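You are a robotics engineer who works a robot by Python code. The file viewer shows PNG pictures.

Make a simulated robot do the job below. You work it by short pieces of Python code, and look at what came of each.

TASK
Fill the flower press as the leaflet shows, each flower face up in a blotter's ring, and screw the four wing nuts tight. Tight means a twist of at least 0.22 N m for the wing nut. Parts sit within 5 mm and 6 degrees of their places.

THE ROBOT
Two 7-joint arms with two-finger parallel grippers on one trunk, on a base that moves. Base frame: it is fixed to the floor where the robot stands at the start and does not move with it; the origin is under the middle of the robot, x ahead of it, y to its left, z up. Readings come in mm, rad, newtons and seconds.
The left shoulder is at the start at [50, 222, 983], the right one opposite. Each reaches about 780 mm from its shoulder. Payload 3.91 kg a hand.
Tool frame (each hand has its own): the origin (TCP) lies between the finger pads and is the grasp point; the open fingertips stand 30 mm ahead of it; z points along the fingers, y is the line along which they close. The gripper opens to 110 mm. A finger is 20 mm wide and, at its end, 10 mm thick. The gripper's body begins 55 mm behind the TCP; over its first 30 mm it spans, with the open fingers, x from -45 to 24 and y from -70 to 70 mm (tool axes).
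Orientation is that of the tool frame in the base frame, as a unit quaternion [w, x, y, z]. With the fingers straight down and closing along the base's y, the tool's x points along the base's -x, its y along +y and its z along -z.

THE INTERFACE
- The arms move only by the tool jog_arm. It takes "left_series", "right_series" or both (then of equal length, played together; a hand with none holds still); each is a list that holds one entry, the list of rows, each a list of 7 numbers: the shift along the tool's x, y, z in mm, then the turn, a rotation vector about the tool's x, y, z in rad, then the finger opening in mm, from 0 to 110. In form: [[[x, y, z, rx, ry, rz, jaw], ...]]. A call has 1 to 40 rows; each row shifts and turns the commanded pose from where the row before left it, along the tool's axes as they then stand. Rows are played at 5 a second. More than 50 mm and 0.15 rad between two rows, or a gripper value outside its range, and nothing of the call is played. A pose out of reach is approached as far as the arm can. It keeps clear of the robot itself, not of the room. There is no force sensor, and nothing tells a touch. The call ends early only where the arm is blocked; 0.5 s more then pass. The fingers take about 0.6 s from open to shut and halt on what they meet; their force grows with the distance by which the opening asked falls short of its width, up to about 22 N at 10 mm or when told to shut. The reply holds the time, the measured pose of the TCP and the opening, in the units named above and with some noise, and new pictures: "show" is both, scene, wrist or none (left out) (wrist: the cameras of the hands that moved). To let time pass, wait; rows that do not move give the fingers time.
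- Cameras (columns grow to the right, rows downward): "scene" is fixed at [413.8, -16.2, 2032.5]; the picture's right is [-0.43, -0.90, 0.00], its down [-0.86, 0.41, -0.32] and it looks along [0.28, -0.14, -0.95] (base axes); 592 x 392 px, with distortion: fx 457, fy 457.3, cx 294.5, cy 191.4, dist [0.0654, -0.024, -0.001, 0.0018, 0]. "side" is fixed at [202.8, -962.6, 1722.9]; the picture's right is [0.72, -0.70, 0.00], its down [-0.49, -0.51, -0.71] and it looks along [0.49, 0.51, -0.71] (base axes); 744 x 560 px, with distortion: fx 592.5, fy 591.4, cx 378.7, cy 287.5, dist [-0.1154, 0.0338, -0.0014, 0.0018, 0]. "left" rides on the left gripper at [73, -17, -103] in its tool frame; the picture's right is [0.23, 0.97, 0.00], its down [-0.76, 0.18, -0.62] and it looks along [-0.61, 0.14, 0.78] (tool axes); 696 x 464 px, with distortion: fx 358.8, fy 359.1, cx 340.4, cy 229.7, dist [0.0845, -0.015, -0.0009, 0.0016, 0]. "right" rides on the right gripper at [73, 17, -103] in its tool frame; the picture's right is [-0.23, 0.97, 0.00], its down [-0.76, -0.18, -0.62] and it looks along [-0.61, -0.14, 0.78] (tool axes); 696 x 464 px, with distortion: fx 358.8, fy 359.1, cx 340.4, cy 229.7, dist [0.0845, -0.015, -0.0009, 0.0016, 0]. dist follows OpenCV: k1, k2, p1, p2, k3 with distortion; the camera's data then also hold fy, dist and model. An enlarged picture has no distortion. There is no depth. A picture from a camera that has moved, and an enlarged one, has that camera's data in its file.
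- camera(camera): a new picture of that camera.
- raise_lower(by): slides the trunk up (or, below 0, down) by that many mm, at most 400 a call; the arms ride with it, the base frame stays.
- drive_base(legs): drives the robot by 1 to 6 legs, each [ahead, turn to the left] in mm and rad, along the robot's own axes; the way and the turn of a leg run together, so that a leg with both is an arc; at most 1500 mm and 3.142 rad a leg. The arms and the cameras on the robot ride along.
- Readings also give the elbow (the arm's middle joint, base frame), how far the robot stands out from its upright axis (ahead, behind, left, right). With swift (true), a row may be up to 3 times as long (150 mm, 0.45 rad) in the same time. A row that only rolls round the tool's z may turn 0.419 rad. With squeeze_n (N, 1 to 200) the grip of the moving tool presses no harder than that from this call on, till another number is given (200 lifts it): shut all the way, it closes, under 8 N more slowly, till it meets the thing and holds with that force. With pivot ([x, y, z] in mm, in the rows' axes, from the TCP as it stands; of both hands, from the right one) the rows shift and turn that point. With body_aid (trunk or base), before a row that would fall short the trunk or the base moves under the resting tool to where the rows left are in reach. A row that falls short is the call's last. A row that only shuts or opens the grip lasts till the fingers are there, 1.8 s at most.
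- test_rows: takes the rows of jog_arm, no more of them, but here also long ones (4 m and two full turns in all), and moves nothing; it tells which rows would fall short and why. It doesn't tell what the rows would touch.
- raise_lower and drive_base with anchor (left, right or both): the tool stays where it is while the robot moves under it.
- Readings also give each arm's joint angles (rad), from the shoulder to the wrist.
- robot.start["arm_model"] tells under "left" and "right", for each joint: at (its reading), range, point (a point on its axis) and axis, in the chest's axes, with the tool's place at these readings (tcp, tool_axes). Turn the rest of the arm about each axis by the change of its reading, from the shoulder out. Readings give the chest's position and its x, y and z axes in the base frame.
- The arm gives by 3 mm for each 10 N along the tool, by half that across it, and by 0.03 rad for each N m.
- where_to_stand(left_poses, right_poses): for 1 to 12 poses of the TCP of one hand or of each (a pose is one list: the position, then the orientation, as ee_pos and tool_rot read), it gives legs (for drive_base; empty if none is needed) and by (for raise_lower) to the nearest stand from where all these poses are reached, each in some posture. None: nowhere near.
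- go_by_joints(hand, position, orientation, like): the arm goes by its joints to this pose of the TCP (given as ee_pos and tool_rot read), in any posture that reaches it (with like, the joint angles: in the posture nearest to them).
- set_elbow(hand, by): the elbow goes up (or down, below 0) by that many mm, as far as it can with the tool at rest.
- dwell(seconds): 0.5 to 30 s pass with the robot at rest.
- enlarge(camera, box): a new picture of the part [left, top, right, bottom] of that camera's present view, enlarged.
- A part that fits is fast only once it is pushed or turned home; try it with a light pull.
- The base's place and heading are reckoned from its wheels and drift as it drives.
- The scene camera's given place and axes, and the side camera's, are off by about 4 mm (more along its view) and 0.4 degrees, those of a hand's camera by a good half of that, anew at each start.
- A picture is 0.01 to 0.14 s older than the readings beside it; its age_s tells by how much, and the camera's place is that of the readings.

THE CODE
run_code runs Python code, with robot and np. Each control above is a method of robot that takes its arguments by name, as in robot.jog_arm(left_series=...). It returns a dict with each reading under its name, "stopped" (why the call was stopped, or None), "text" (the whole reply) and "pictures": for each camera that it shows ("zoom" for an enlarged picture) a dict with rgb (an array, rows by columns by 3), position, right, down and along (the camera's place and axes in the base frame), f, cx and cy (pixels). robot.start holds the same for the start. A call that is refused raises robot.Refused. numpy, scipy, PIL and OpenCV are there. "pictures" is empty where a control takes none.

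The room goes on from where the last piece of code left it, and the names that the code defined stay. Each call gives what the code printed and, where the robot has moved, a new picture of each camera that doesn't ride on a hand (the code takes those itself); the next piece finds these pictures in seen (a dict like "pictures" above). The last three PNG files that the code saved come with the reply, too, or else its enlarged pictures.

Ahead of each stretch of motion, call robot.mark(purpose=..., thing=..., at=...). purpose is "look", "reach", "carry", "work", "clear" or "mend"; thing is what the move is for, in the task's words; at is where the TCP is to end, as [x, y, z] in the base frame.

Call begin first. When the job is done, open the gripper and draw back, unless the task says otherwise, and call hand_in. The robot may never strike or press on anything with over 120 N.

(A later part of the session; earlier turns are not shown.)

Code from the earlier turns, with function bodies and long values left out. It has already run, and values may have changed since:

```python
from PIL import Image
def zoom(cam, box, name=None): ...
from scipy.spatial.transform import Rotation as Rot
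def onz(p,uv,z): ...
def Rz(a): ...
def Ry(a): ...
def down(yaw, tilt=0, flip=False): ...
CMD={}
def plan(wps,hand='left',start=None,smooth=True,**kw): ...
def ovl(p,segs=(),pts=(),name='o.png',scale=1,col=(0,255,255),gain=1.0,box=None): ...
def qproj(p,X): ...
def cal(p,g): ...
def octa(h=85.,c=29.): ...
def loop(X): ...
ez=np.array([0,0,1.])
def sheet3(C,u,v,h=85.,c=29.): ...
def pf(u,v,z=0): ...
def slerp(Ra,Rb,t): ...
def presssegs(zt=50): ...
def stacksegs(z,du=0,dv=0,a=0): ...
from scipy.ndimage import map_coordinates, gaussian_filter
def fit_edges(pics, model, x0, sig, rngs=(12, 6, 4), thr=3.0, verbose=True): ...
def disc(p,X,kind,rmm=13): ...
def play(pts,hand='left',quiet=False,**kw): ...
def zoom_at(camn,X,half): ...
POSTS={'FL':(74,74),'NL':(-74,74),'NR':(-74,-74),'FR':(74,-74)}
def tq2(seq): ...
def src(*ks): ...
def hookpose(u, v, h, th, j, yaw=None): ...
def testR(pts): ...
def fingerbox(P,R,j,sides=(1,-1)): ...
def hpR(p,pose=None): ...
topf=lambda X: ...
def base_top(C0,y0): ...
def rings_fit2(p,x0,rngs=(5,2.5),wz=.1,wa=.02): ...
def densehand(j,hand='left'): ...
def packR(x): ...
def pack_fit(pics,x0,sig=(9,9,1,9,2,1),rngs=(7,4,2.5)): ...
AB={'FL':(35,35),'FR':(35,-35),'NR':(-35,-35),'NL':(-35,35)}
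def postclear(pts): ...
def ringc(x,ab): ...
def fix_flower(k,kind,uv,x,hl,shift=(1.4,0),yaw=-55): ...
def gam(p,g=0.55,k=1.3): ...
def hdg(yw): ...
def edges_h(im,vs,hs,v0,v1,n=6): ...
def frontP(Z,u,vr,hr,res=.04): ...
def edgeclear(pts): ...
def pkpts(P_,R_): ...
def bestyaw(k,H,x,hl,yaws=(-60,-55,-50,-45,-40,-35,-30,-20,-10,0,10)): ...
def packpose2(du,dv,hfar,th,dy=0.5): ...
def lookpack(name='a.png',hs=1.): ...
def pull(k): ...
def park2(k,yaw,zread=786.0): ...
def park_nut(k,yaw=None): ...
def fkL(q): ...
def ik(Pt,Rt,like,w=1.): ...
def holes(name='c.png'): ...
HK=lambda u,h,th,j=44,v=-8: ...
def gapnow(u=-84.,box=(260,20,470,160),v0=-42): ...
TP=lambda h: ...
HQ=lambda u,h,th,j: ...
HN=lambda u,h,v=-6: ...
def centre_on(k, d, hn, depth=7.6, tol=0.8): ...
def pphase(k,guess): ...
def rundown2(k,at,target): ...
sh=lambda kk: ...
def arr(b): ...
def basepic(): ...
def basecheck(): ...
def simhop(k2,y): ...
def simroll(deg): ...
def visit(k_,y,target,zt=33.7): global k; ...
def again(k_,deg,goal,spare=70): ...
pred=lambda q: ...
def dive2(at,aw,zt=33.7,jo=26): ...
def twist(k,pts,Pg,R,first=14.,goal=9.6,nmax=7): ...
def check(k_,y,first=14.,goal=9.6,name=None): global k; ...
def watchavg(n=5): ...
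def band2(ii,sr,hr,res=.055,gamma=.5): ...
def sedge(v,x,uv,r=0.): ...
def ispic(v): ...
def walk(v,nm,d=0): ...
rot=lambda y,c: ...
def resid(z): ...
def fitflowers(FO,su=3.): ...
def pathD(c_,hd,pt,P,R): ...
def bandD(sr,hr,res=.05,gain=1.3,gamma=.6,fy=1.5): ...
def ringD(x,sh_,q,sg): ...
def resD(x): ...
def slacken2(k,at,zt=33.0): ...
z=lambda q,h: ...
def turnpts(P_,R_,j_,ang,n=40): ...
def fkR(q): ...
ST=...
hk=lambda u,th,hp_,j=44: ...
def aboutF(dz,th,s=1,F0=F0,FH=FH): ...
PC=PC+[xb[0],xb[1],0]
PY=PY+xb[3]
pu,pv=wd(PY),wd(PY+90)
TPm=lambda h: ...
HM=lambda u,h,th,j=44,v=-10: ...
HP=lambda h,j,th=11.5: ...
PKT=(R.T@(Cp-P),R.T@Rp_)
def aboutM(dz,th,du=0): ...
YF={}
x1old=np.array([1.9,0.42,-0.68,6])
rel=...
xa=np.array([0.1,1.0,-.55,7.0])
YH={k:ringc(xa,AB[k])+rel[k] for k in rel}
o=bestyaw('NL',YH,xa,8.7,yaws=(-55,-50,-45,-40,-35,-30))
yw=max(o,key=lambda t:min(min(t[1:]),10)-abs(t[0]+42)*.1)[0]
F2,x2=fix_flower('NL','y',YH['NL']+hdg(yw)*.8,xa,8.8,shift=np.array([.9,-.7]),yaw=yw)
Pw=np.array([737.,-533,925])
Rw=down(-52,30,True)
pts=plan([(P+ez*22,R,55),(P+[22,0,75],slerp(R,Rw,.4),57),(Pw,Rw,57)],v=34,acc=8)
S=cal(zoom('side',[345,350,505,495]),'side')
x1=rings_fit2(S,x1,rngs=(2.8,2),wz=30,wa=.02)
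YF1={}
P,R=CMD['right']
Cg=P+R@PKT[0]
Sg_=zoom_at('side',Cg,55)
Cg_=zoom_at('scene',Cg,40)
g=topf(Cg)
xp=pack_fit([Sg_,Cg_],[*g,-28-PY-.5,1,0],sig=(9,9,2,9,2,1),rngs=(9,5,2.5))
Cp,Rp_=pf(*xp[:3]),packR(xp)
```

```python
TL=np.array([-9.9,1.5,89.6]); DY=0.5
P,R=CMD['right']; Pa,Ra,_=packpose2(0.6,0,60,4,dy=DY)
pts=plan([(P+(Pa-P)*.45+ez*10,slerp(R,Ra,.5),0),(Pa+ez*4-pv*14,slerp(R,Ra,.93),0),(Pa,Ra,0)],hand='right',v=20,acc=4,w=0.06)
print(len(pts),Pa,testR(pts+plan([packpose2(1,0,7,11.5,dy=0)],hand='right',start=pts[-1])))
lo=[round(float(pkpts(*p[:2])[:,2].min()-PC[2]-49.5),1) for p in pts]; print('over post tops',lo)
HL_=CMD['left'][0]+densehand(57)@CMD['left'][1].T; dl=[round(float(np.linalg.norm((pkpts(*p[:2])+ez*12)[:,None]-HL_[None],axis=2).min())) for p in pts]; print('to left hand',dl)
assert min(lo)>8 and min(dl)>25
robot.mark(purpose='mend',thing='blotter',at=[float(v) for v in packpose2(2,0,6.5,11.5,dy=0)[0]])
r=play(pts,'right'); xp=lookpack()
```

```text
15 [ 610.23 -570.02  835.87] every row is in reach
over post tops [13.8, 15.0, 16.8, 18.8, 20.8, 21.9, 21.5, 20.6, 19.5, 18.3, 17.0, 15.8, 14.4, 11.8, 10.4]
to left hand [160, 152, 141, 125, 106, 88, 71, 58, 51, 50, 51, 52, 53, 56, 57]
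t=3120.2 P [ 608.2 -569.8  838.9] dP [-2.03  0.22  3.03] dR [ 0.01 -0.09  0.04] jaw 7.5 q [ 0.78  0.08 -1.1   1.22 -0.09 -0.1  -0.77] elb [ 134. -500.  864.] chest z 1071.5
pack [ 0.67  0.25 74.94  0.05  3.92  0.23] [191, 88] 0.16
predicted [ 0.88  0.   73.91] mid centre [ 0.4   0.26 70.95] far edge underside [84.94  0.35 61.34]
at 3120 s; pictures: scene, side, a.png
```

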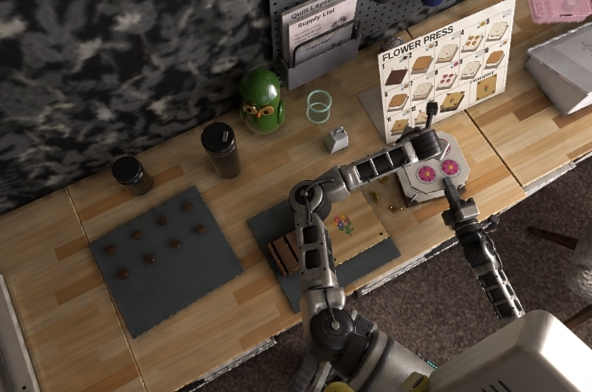

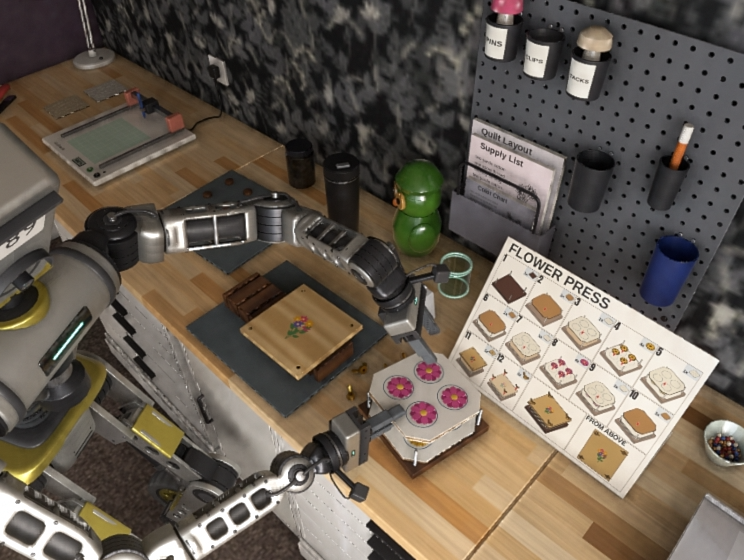

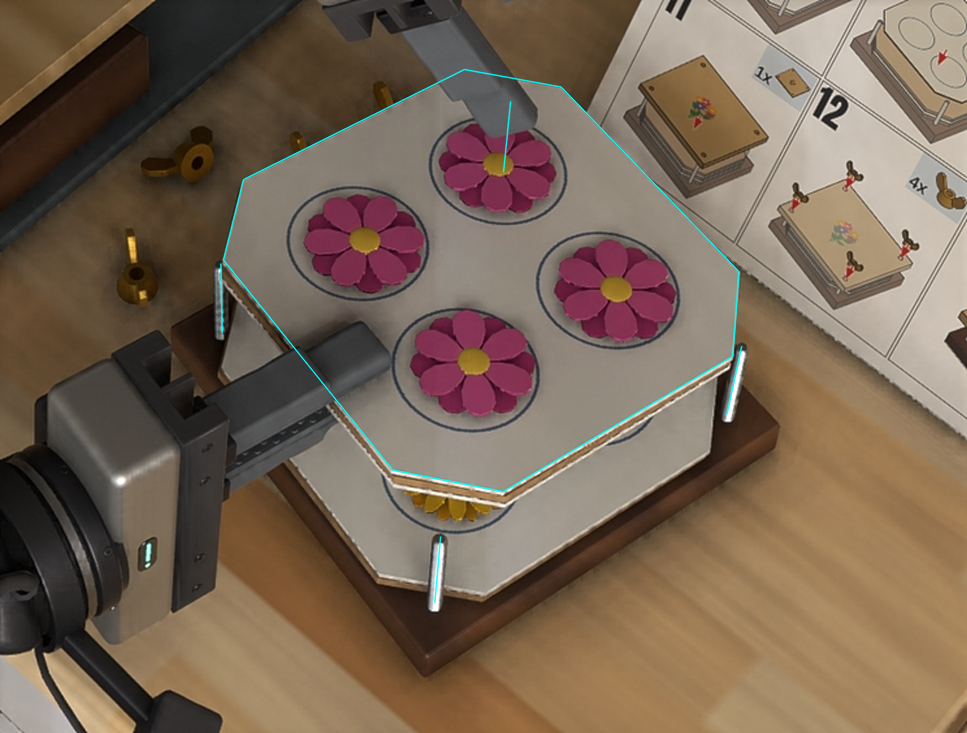

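```python
P,R=CMD['right']; Cp,Rp_=pf(*xp[:3]),packR(xp); TL=R.T@(Cp-Rp_[:,2]*4-P); print(TL)
BP0=basepic()
pts=plan([packpose2(1.0,0.1,51,5.5,DY),packpose2(1.2,0.1,38,8,DY),packpose2(1.4,0.1,22,10.8,DY)],hand='right',v=5,acc=2.5,w=0.025); print(len(pts),edgeclear([(p[0],p[1],7) for p in pts]))
r=play(pts,'right'); basecheck(); xp=lookpack()
P,R=CMD['right']; Z=hpR(zoom('right',(330,0,620,190))); ovl(Z,stacksegs(5.7,*x1[:3])+presssegs(49.5),name='b.png',scale=1.3,gain=1.3)
im,vs,hs=frontP(Z,-86,(-66,-20),(-8,30))
for v0 in(-50,-35): print(v0,edges_h(im,vs,hs,v0,v0+6,8))
```

```text
[-10.17   0.49  89.33]
6 [28.1, 25.4, 24.0, 22.2, 20.1, 18.8]
t=3124.1 P [ 612.5 -571.   818.1] dP [-0.09 -0.42  0.82] dR [ 0.13  0.02 -0.24] jaw 7.5 q [ 0.88  0.1  -1.25  1.2   0.02 -0.19 -0.72] elb [ 138. -518.  887.] chest z 1071.5
base shift px (np.int64(0), np.int64(0), 0.97)
pack [ 2.77 -0.84 45.18  0.18 11.49  0.8 ] [160, 106] 0.23
predicted [ 2.15  0.11 45.79] mid centre [ 1.97 -0.78 41.26] far edge underside [84.51 -0.47 20.61]
-50 [(29.88, 11.7), (19.28, 5.6), (17.28, 10.6), (16.88, 10.6), (7.4, 5.7), (5.44, 15.5), (4.84, 9.0), (0.88, 17.1)]
-35 [(17.92, 2.4), (7.44, 6.0), (7.08, 3.8), (5.48, 14.9), (4.84, 9.4), (0.88, 16.1), (-0.2, 4.1), (-2.96, 2.3)]
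at 3126 s; pictures: scene, side, a.png, b.png
```

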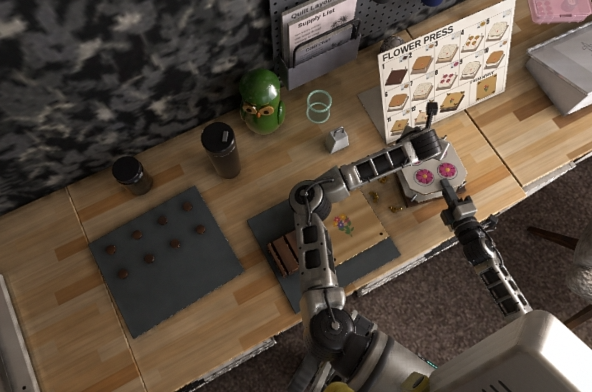

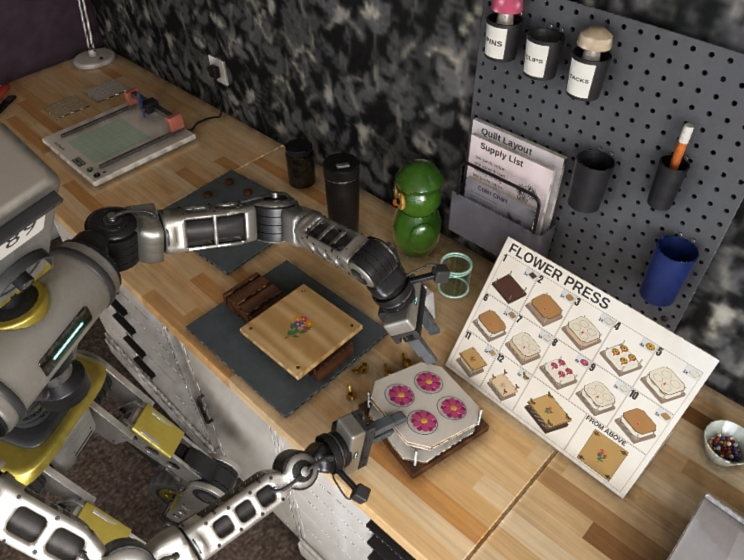

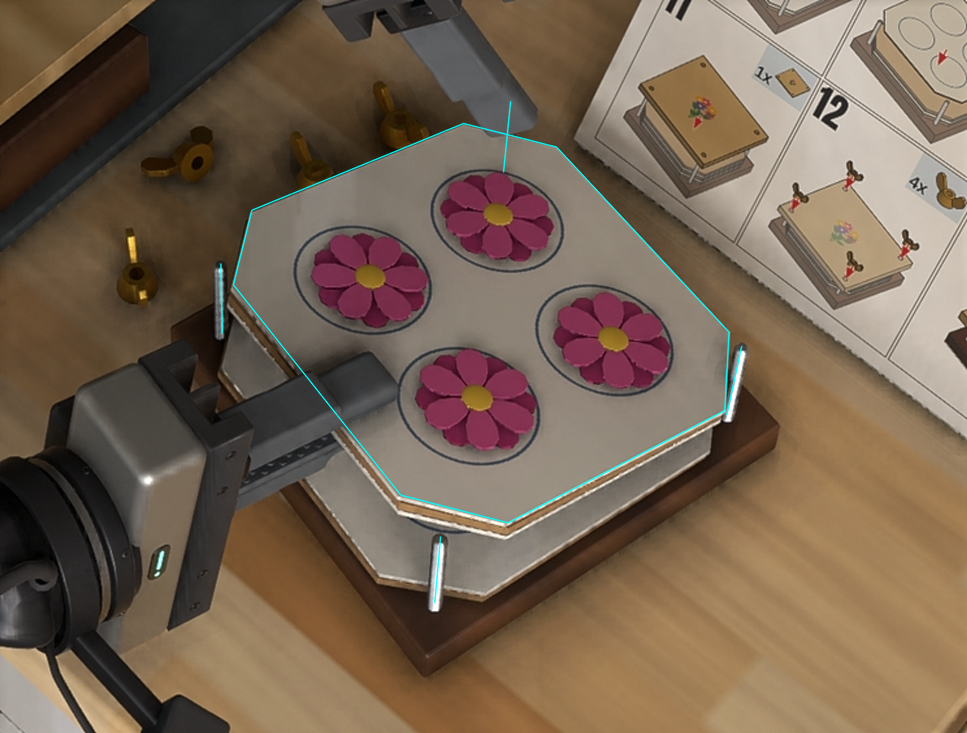

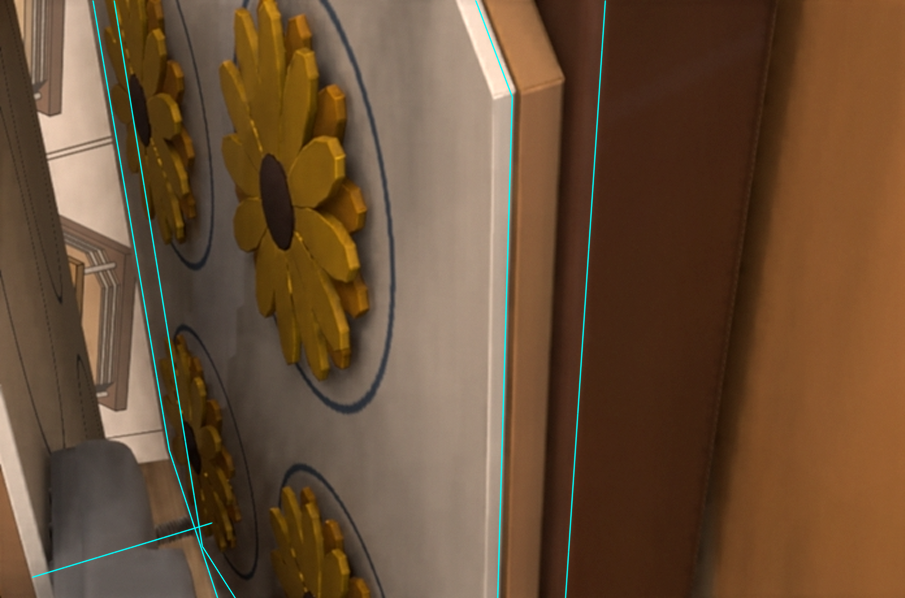

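```python
P,R=CMD['right']; P=P-ez*1.3; CMD['right']=(P,R); Cp,Rp_=pf(*xp[:3]),packR(xp); TL=R.T@(Cp-Rp_[:,2]*4-P); TL=TL*[.6,1,1]+np.array([-10.1*.4,0,0]); print(TL)
pts=plan([packpose2(2.2,0.1,14,11.3,DY),packpose2(2.8,0.1,7.0,11.8,DY)],hand='right',v=4,acc=2,w=0.025); print(edgeclear([(p[0],p[1],7) for p in pts])); r=play(pts,'right'); basecheck(); xp=lookpack()
P,R=CMD['right']; Z=hpR(zoom('right',(300,0,590,190))); ovl(Z,stacksegs(5.7,*x1[:3])+presssegs(49.5),name='b.png',scale=1.3,gain=1.3)
im,vs,hs=frontP(Z,-86,(-66,-20),(-8,30))
for v0 in(-50,-35): print(v0,edges_h(im,vs,hs,v0,v0+6,8))
T=topf(P+R@[0,3.6,30]); print(T)
```

```text
[-9.61 -0.31 89.76]
[16.2, 13.8, 10.9, 8.5, 7.3]
t=3129.8 P [ 612.1 -569.6  806.9] dP [-1.7   0.62  2.35] dR [-0.12  0.01 -0.16] jaw 7.5 q [ 0.87  0.09 -1.26  1.16  0.02 -0.18 -0.73] elb [ 142. -515.  883.] chest z 1071.5
base shift px (np.int64(0), np.int64(0), 0.97)
pack [ 2.91  0.88 31.65  0.02 12.02  0.32] [160, 114] 0.19
predicted [ 3.62  0.11 32.21] mid centre [ 2.08  0.91 27.73] far edge underside [84.42  0.95  6.31]
-50 [(25.2, 9.1), (22.68, 8.2), (14.52, 13.3), (14.2, 13.3), (6.4, 9.7), (4.44, 16.1), (3.96, 13.0), (0.0, 16.5)]
-35 [(29.72, 4.9), (29.4, 7.8), (29.08, 7.0), (6.48, 8.4), (4.56, 14.3), (4.0, 8.2), (0.08, 16.6), (-0.84, 4.2)]
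[-56.41 -10.02  36.69]
at 3132 s; pictures: scene, side, a.png, b.png
```

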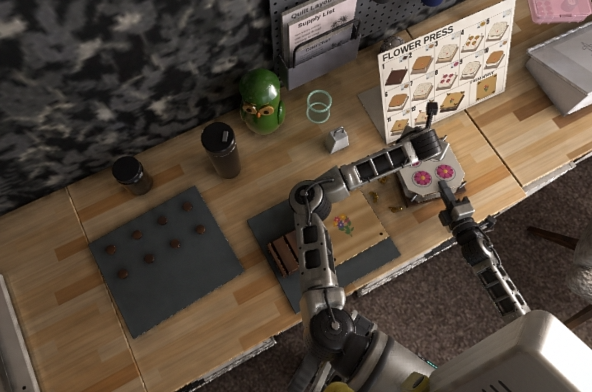

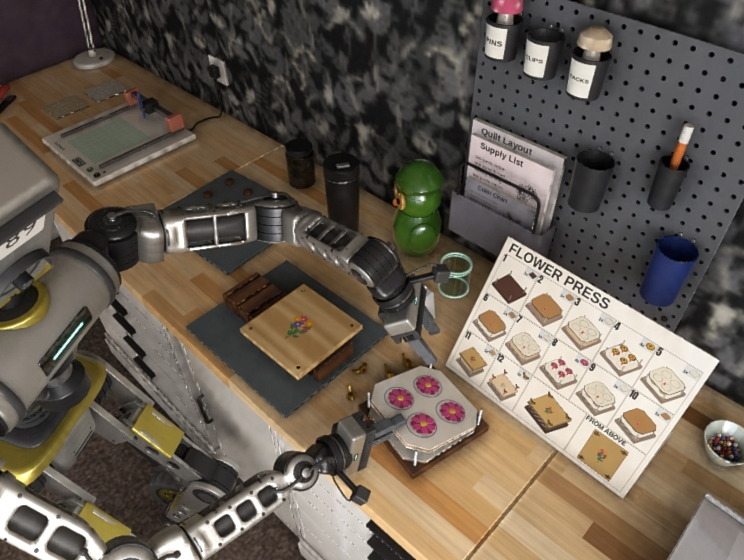

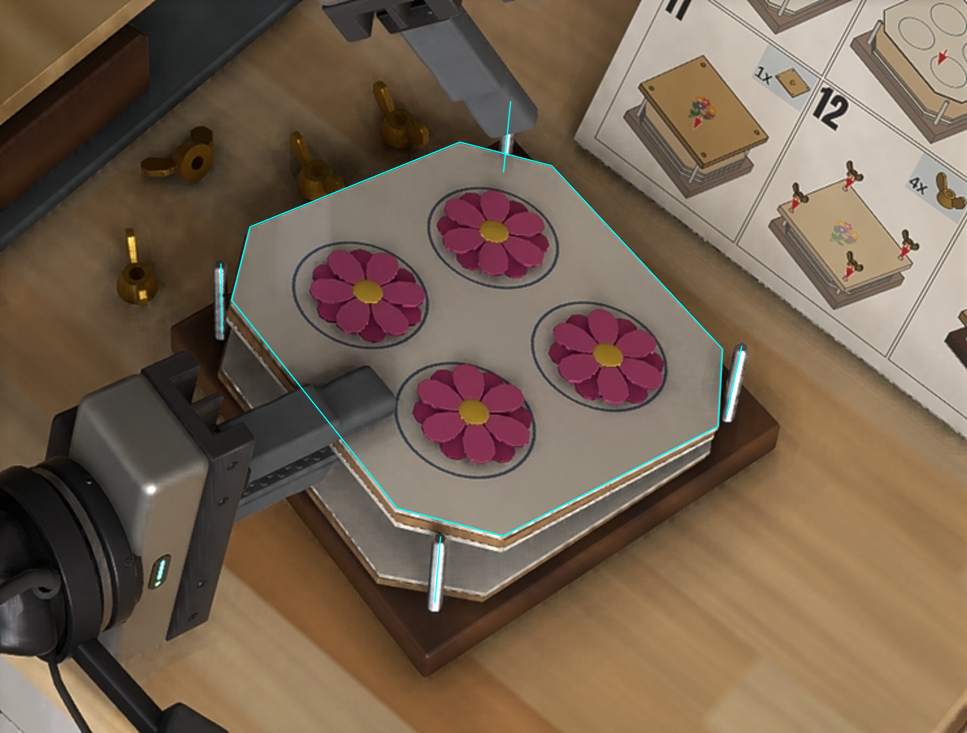

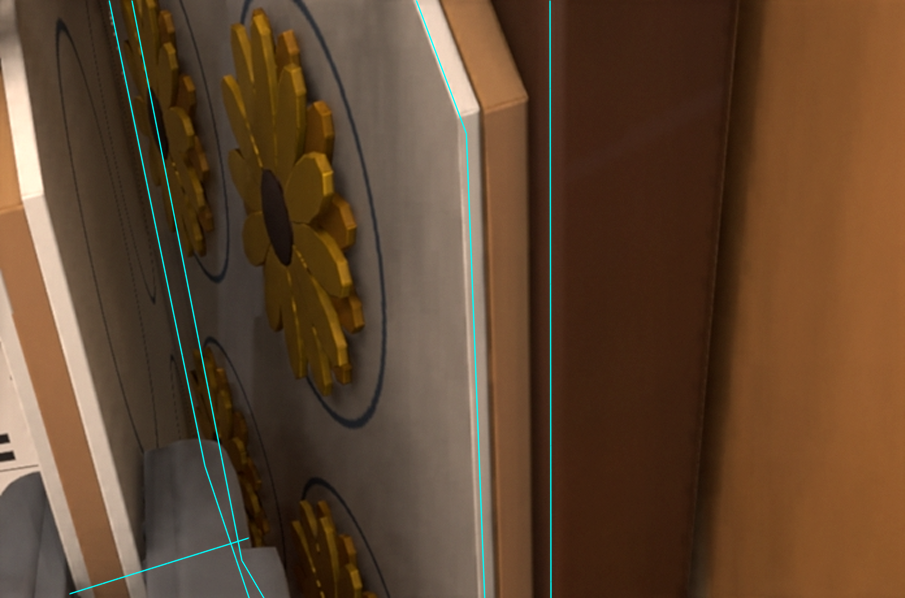

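```python
t12=np.tan(np.radians(11.8)); YW=PY+DY; HQ=lambda u,h,th,j:hookpose(u,T[1],h,th,j,yaw=YW)
A=[HQ(T[0],T[2]-d,11.8,j) for d,j in((.7,7.2),(1.4,11),(1.7,16),(1.9,21))]; A[0]=(*A[0][:2],0)
A+=[HQ(T[0]-d,T[2]-2.1+d*t12*.6,11.9,j) for d,j in((1.5,26),(3.5,31),(6,35))]
B=plan([HQ(-69,31,13,38),HQ(-75,24,15.5,42),HQ(-80,18.6,18.5,44),HQ(-82,16.9,19,44)],hand='right',start=A[-1],v=3.4,acc=3,w=0.03)[:-1]
C_=[HQ(u,h,19,44) for u,h in((-82.3,16.8),(-84.5,15.5),(-86.3,14.2),(-87.8,13.2),(-89.2,12.6),(-90.6,12.4),(-92,12.5),(-93.5,13),(-94.5,14))]
pts=A+B+C_; print(len(pts),testR(pts),min(edgeclear([(p[0],p[1],max(p[2],7)) for p in pts])))
robot.mark(purpose='clear',thing='blotter',at=[float(v) for v in pts[-1][0]])
r=play(pts,'right',squeeze_n=200); basecheck()
S=cal(zoom('side',[345,350,505,495]),'side'); xm=rings_fit2(S,[-1,0,-.3,17.6],wz=30); ovl(S,stacksegs(17.6,*xm[:3]),name='b.png',scale=1.3)
Z=hpR(zoom('right',[260,0,550,190])); Image.fromarray(gam(Z)).save('a.png')
im,vs,hs=frontP(Z,-86,(-66,-20),(-4,30))
for v0 in(-50,-35): print(v0,edges_h(im,vs,hs,v0,v0+6,10))
```

```text
22 every row is in reach 6.6
t=3138.9 P [ 582.2 -565.7  806.2] dP [-1.4  -0.78  3.43] dR [-0.18 -0.34 -0.23] jaw 43.0 q [ 0.94  0.21 -1.36  1.36  0.2  -0.35 -0.77] elb [ 117. -544.  902.] chest z 1071.1
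base shift px (np.int64(0), np.int64(0), 0.97)
rings [-2.41 -0.42 -0.49 17.6 ] 198 0.11
-50 [(26.84, 20.1), (26.4, 11.7), (23.56, 9.2), (23.24, 9.5), (14.88, 9.0), (10.84, 18.8), (8.72, 33.1), (4.96, 12.4), (2.88, 13.6), (-0.48, 18.5)]
-35 [(27.52, 3.8), (23.72, 3.4), (16.88, 3.4), (14.96, 10.0), (10.84, 18.2), (8.68, 30.3), (4.92, 12.9), (2.84, 13.5), (-0.44, 17.4), (-1.36, 5.2)]
at 3139 s; pictures: scene, side, b.png, a.png
```

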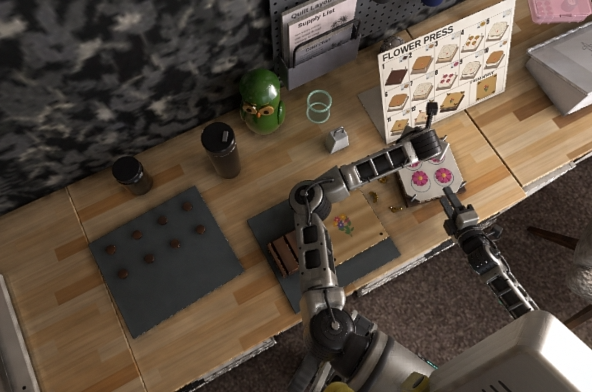

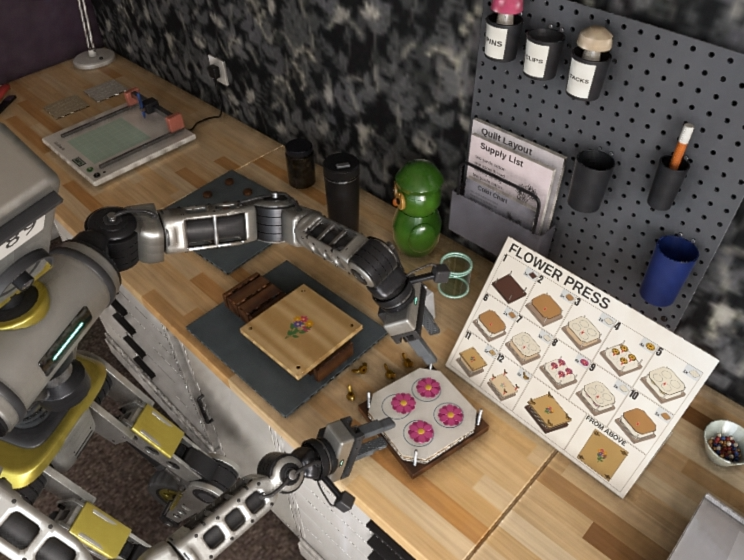

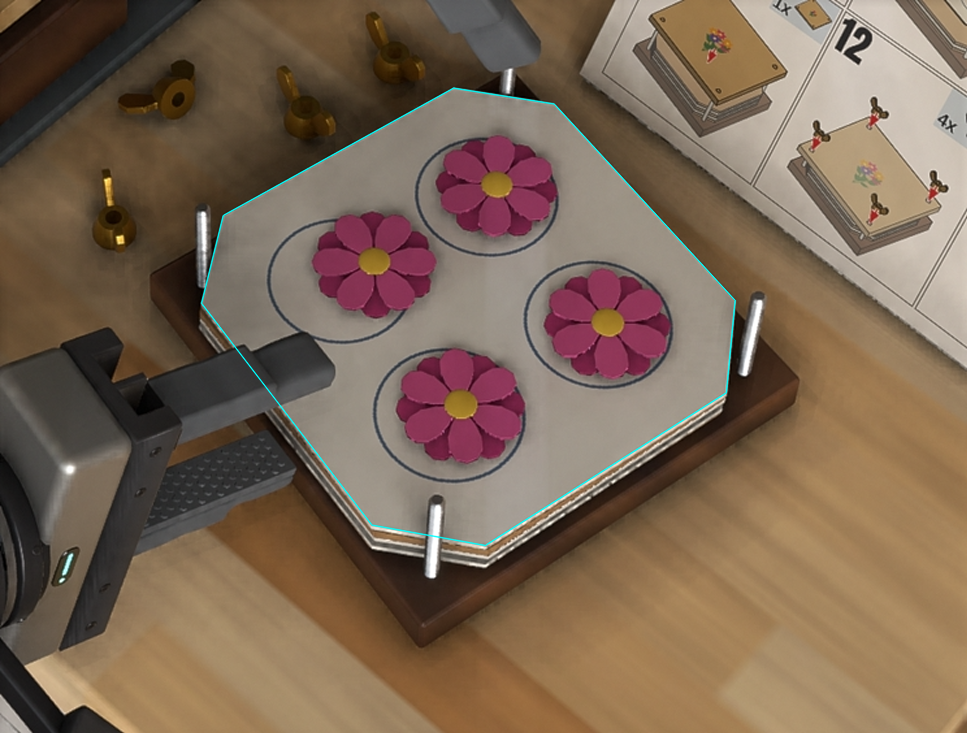

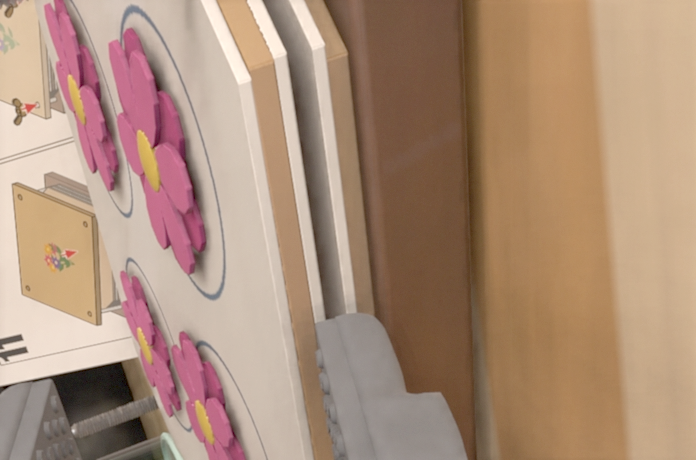

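```python
ims=[]
for X in(pf(-80,-62,8),pf(-58,-84,8),pf(56,-84,8),pf(-84,56,8)):
    Zp=zoom_at('side',X,9); ovl(Zp,stacksegs(17.6,*xm[:3])+stacksegs(6,*x1[:3]),name='t.png',scale=.8,gain=1.3); ims.append(np.array(Image.open('t.png')))
h=min(i.shape[0] for i in ims); w=min(i.shape[1] for i in ims); ims=[i[:h,:w] for i in ims]
Image.fromarray(np.vstack([np.hstack(ims[:2]),np.hstack(ims[2:])])).save('a.png')
Z=hpR(zoom('right',[335,0,445,75])); ovl(Z,stacksegs(17.6,*xm[:3])+stacksegs(6,*x1[:3])+presssegs(49.5),name='b.png',scale=1.4,gain=1.5)
print(topf(Z['position'])); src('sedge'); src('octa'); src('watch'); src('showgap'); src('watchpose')
```

```text
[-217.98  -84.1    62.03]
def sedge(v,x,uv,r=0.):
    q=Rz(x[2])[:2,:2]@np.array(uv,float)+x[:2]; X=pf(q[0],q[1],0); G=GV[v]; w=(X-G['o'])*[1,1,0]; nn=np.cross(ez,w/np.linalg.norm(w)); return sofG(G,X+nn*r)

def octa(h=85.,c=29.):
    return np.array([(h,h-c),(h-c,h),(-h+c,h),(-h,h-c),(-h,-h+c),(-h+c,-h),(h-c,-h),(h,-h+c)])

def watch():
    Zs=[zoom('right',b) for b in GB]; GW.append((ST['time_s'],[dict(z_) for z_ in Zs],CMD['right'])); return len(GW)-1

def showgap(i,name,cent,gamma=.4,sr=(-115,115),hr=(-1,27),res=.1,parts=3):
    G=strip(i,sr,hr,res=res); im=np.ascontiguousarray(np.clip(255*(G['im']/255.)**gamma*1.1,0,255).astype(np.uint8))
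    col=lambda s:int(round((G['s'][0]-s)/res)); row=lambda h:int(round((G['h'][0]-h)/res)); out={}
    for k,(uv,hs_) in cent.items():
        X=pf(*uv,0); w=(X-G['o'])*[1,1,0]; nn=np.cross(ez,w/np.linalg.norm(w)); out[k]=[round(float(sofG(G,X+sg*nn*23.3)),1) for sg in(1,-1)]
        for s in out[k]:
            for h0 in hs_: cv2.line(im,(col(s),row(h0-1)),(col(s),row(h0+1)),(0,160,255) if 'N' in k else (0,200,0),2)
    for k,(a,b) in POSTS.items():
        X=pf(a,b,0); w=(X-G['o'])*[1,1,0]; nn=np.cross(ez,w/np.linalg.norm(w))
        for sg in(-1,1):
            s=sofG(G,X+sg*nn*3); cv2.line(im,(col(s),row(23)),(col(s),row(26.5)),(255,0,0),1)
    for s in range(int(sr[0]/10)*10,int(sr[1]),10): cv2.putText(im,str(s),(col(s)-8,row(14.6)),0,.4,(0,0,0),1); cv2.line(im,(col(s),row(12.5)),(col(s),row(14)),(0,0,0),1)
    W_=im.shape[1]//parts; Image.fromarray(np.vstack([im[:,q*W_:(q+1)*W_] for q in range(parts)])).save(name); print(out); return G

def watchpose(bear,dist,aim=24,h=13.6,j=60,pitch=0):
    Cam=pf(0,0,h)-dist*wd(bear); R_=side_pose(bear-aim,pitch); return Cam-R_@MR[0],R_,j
at 3139 s; pictures: t.png, a.png, b.png
```

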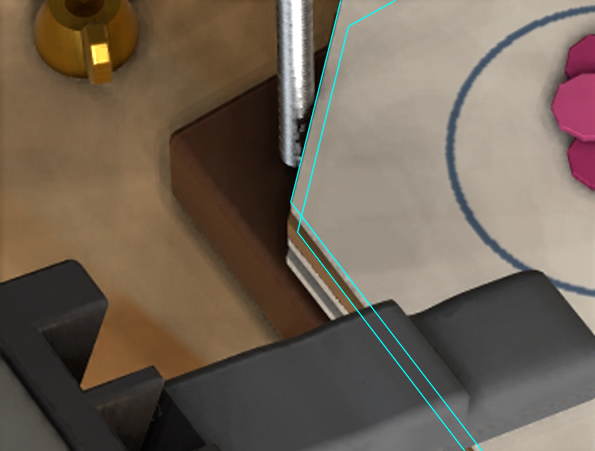

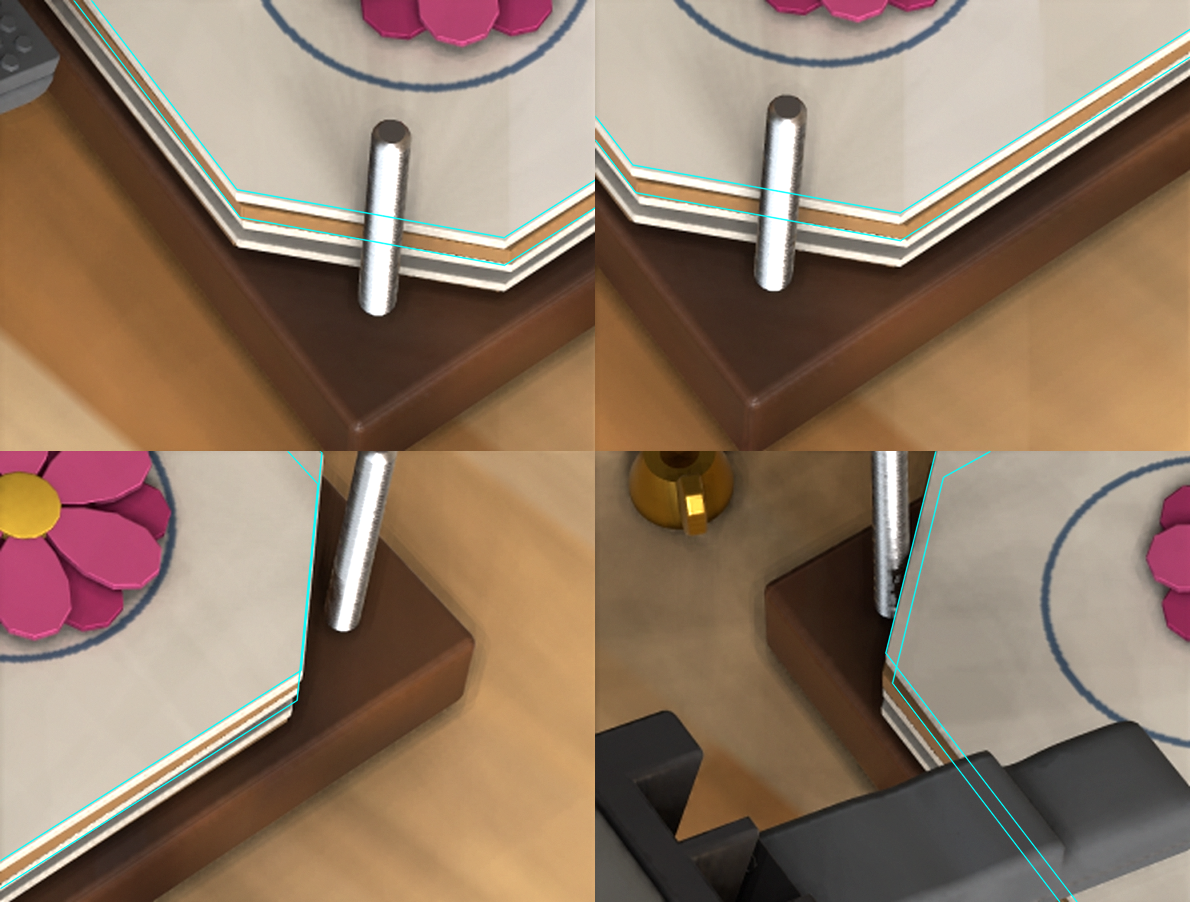

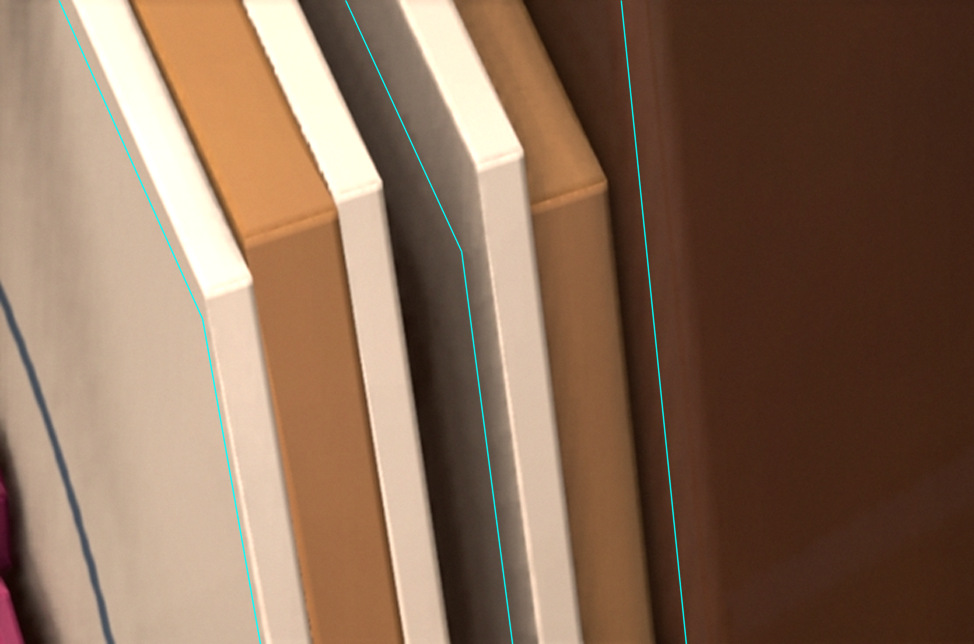

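```python
def layerprof(Zs,edge,ts,hr=(-2,20),res=.05):
    # brightness against height on the vertical plane through a nominal edge of the octagon; returns edges (apparent heights) and slope (mm of height per mm outward)
    O=octa(); a,b=O[edge],O[(edge+1)%8]; n=np.array([b[1]-a[1],a[0]-b[0]]); n=n/np.linalg.norm(n)
    hs=np.arange(hr[1],hr[0],-res); pr=0
    for t in ts:
        q=a+(b-a)*t; X=pf(q[0],q[1],0)+hs[:,None]*ez; uv=qproj(Zs,X)
        pr=pr+np.stack([map_coordinates(Zs['rgb'][...,c].astype(float),[uv[:,1],uv[:,0]],order=1) for c in range(3)],-1)
    pr=pr/len(ts); g=np.gradient(gaussian_filter(pr[:,2],2)); C=topf(Zs['position']); sl=(C[2]-8)/((C[:2]-q)@n)
    pk=[i for i in range(3,len(g)-3) if abs(g[i])==np.abs(g[max(0,i-10):i+11]).max() and abs(g[i])>.6]
    return [(round(float(hs[i]),2),int(np.sign(g[i]))) for i in pk],round(float(sl),2)
def layers():
    for nm,X,edge,ts in(('near R',pf(-85,-42,8),3,np.linspace(.8,.97,30)),('near L',pf(-85,48,8),3,np.linspace(.02,.09,30)),('cham a',pf(-78,-63,8),4,np.linspace(.08,.35,30)),('cham b',pf(-63,-78,8),4,np.linspace(.72,.92,30)),('right N',pf(-40,-85,8),5,np.linspace(.05,.25,30)),('right F',pf(40,-85,8),5,np.linspace(.75,.95,30))):
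        Zp=zoom_at('side',X,12); print(nm,*layerprof(Zp,edge,ts,hr=(-12,22)))
layers()
HN=lambda u,h,th=19,j=44,v=-6:hookpose(u,v,h,th,j,yaw=PY)
for th,j in((19,44),(10,44),(10,60),(8,70),(5,80),(3,90),(0,100)): print(th,j,edgeclear([HN(-86,11.3,th,j)]),testR([HN(-86,11.3,th,j)]))
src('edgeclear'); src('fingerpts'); print(POSTS); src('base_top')
```

```text
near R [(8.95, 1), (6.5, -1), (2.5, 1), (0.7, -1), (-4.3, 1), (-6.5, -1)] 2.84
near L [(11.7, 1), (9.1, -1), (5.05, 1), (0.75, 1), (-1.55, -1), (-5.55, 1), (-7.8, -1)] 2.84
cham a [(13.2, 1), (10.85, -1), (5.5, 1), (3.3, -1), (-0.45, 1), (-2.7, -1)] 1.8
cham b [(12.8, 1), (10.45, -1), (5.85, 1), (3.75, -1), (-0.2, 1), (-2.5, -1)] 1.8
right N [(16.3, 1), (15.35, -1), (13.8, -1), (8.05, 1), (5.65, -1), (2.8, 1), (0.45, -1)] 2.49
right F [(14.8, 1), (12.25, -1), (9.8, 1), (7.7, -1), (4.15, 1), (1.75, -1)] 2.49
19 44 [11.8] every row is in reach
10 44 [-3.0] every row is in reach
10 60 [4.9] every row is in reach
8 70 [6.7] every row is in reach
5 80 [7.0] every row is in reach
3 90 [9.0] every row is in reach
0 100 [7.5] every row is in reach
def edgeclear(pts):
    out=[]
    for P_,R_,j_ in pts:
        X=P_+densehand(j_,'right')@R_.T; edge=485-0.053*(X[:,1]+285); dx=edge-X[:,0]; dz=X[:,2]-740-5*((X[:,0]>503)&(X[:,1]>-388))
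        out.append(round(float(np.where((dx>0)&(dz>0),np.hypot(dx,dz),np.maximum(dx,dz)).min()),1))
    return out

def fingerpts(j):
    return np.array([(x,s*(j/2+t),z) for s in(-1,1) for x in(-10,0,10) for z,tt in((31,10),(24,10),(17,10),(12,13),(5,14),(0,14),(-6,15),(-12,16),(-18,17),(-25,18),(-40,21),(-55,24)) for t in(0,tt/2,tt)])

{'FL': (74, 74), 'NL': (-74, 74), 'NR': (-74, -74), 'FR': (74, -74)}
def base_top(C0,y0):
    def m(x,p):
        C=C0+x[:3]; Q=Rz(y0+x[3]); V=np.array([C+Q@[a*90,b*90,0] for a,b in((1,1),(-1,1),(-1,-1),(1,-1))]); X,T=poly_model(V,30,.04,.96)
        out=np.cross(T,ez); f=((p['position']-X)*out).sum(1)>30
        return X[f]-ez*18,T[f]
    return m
at 3139 s; pictures: scene, side, 4330_zoom.png, 4331_zoom.png, 4332_zoom.png
```

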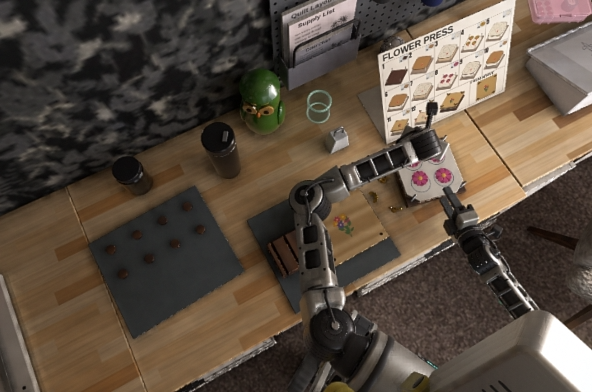

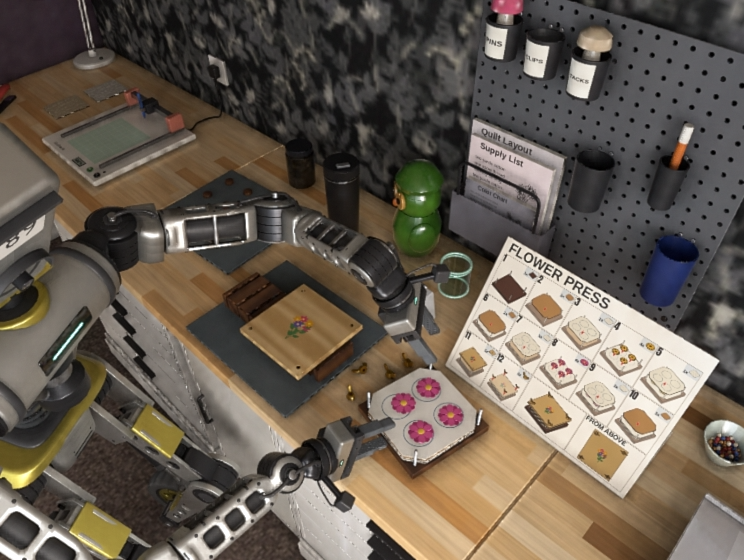

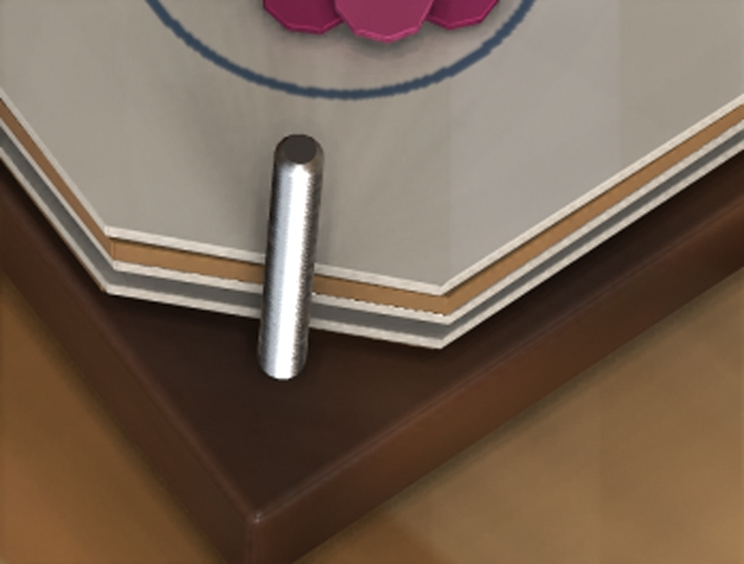

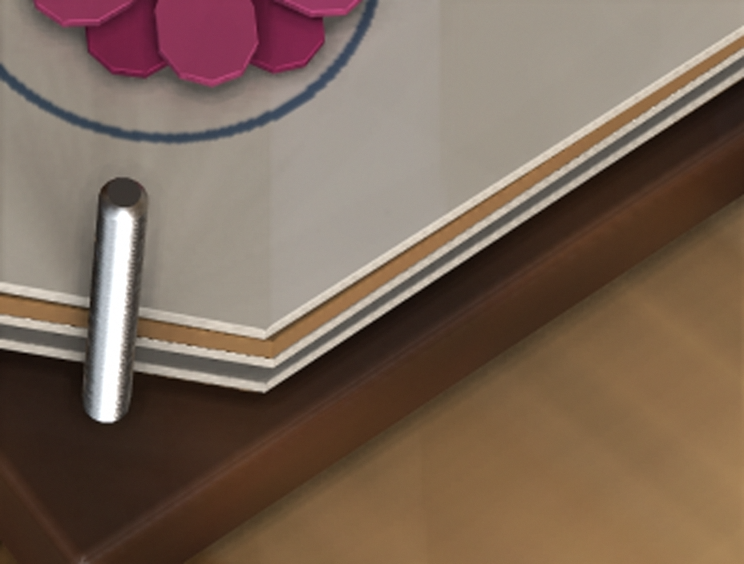

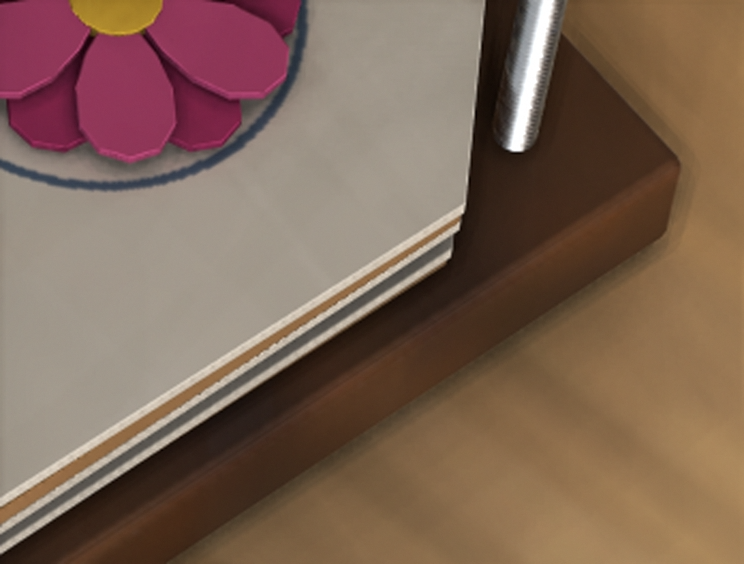

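```python
robot.mark(purpose='mend',thing='blotter',at=[float(v) for v in HN(-84.5,12,5,80)[0]])
pts=[HN(-94.5,14,17,50,-9.3),HN(-94.3,13.8,13.5,59,-8.2),HN(-94,13.4,10,68,-7.2),HN(-93.5,13,7,76,-6.4),HN(-92.8,12.7,5.3,80),HN(-92,12.5,5,80)]; print(edgeclear(pts),testR(pts))
BP0=basepic(); play(pts,'right'); basecheck()
P,R=CMD['right']; Z=hpR(zoom('right',[300,0,590,190])); ovl(Z,fingerbox(P,R,ST['right_opening'])+stacksegs(17.6,*xm[:3])+stacksegs(6,-3.7,-.7,.33),name='a.png',scale=1.4,gain=1.4)
im,vs,hs=frontP(Z,-88.4,(-66,-20),(-4,30))
for v0 in(-50,-35): print(v0,edges_h(im,vs,hs,v0,v0+6,10))
S=zoom_at('side',pf(-90,-6,10),16); ovl(S,fingerbox(P,R,80),name='b.png',scale=1.2,gain=1.2)
```

```text
[14.0, 12.5, 10.9, 9.8, 8.9, 8.2] every row is in reach
t=3140.6 P [ 581.7 -560.3  817.1] dP [0.04 0.01 3.94] dR [-0.18  0.19 -0.03] jaw 80.0 q [ 0.68  0.15 -1.08  1.33 -0.12 -0.13 -0.79] elb [ 106. -493.  846.] chest z 1071.1
base shift px (np.int64(0), np.int64(0), 0.97)
-50 [(24.4, 26.4), (23.84, 11.5), (21.76, 9.5), (21.48, 9.5), (15.4, 9.9), (11.4, 22.8), (9.28, 33.8), (5.6, 15.8), (3.56, 15.6), (0.16, 19.1)]
-35 [(25.92, 4.3), (24.28, 5.5), (15.48, 10.5), (11.44, 21.4), (9.36, 30.0), (7.4, 3.9), (5.64, 14.4), (3.6, 14.3), (0.28, 15.7), (-0.52, 4.5)]
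at 3141 s; pictures: scene, side, a.png, b.png
```

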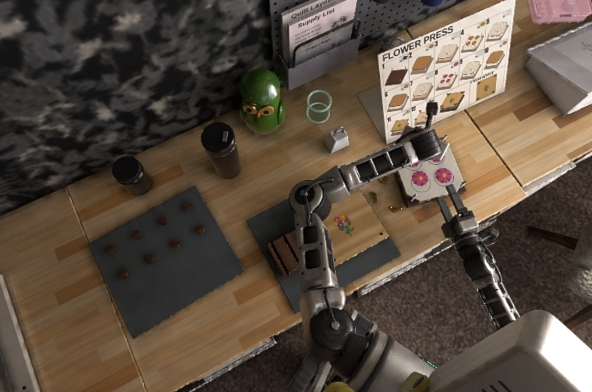

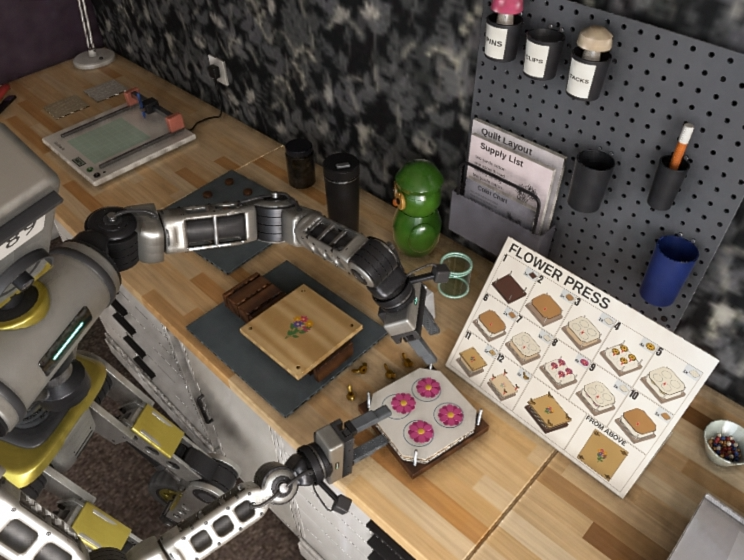

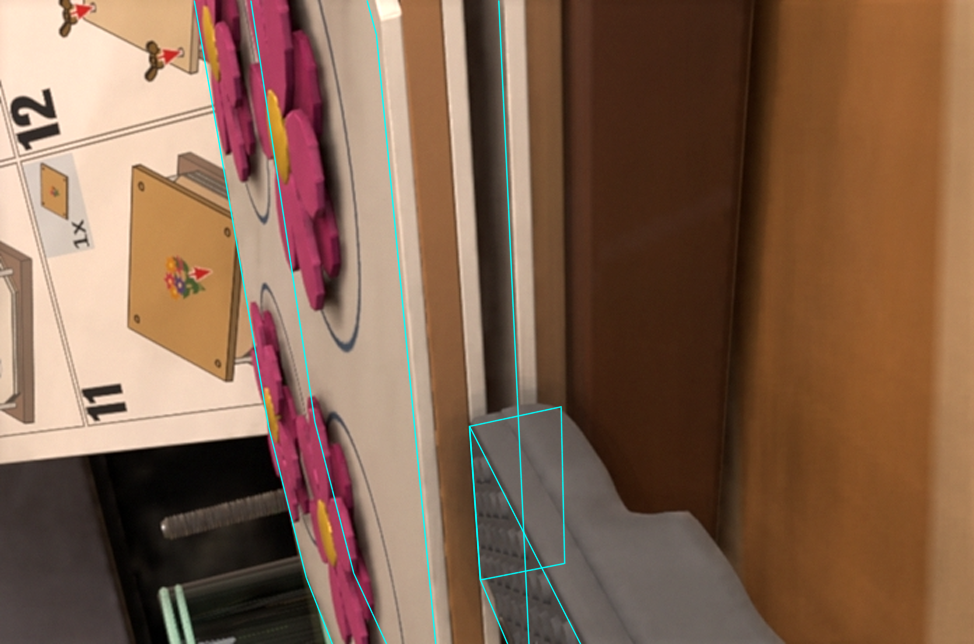

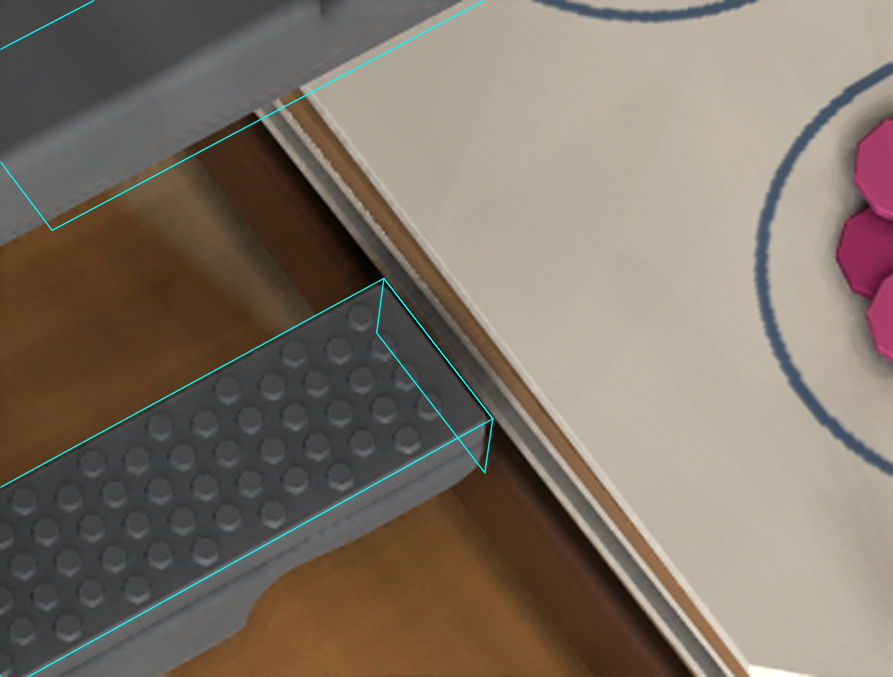

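```python
pts=[HN(u,12.2,5,80) for u in(-90.3,-88.7,-87.3,-86.1,-85.2,-84.7)]; print(edgeclear(pts))
play(pts,'right'); basecheck()
S=cal(zoom('side',[345,350,505,495]),'side'); xm=rings_fit2(S,[.5,-.4,-.5,17.6],wz=30)
def layers():
    for nm,X,edge,ts in(('near R',pf(-85,-42,8),3,np.linspace(.8,.97,30)),('near L',pf(-85,48,8),3,np.linspace(.02,.07,30)),('right N',pf(-40,-85,8),5,np.linspace(.05,.25,30)),('right F',pf(40,-85,8),5,np.linspace(.75,.95,30))):
        Zp=zoom_at('side',X,12); print(nm,*layerprof(Zp,edge,ts,hr=(-12,22)))
layers()
P,R=CMD['right']; Z=hpR(zoom('right',[300,0,590,190])); Image.fromarray(gam(Z)).save('a.png'); Image.fromarray(S['rgb']).resize((1042,790),Image.BICUBIC).save('b.png')
```

```text
[7.9, 7.9, 7.9, 7.9, 7.9, 7.9]
t=3141.8 P [ 588.5 -561.8  816.3] dP [-0.35 -0.24  3.44] dR [-0.18  0.19 -0.03] jaw 80.0 q [ 0.7   0.12 -1.09  1.29 -0.12 -0.12 -0.79] elb [ 117. -492.  850.] chest z 1071.2
base shift px (np.int64(0), np.int64(0), 0.97)
rings [ 0.51 -0.53 -0.48 17.6 ] 184 0.09
near R [(17.15, 1), (14.85, -1), (10.6, 1), (8.4, -1), (2.25, 1), (0.15, -1), (-4.75, -1)] 2.84
near L [] 2.84
right N [(16.1, 1), (15.2, -1), (13.5, -1), (12.4, 1), (7.8, 1), (5.3, -1), (2.7, 1), (0.35, -1)] 2.49
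right F [(14.55, 1), (12.0, -1), (9.55, 1), (7.4, -1), (3.85, 1), (1.35, -1)] 2.49
at 3142 s; pictures: scene, side, a.png, b.png
```

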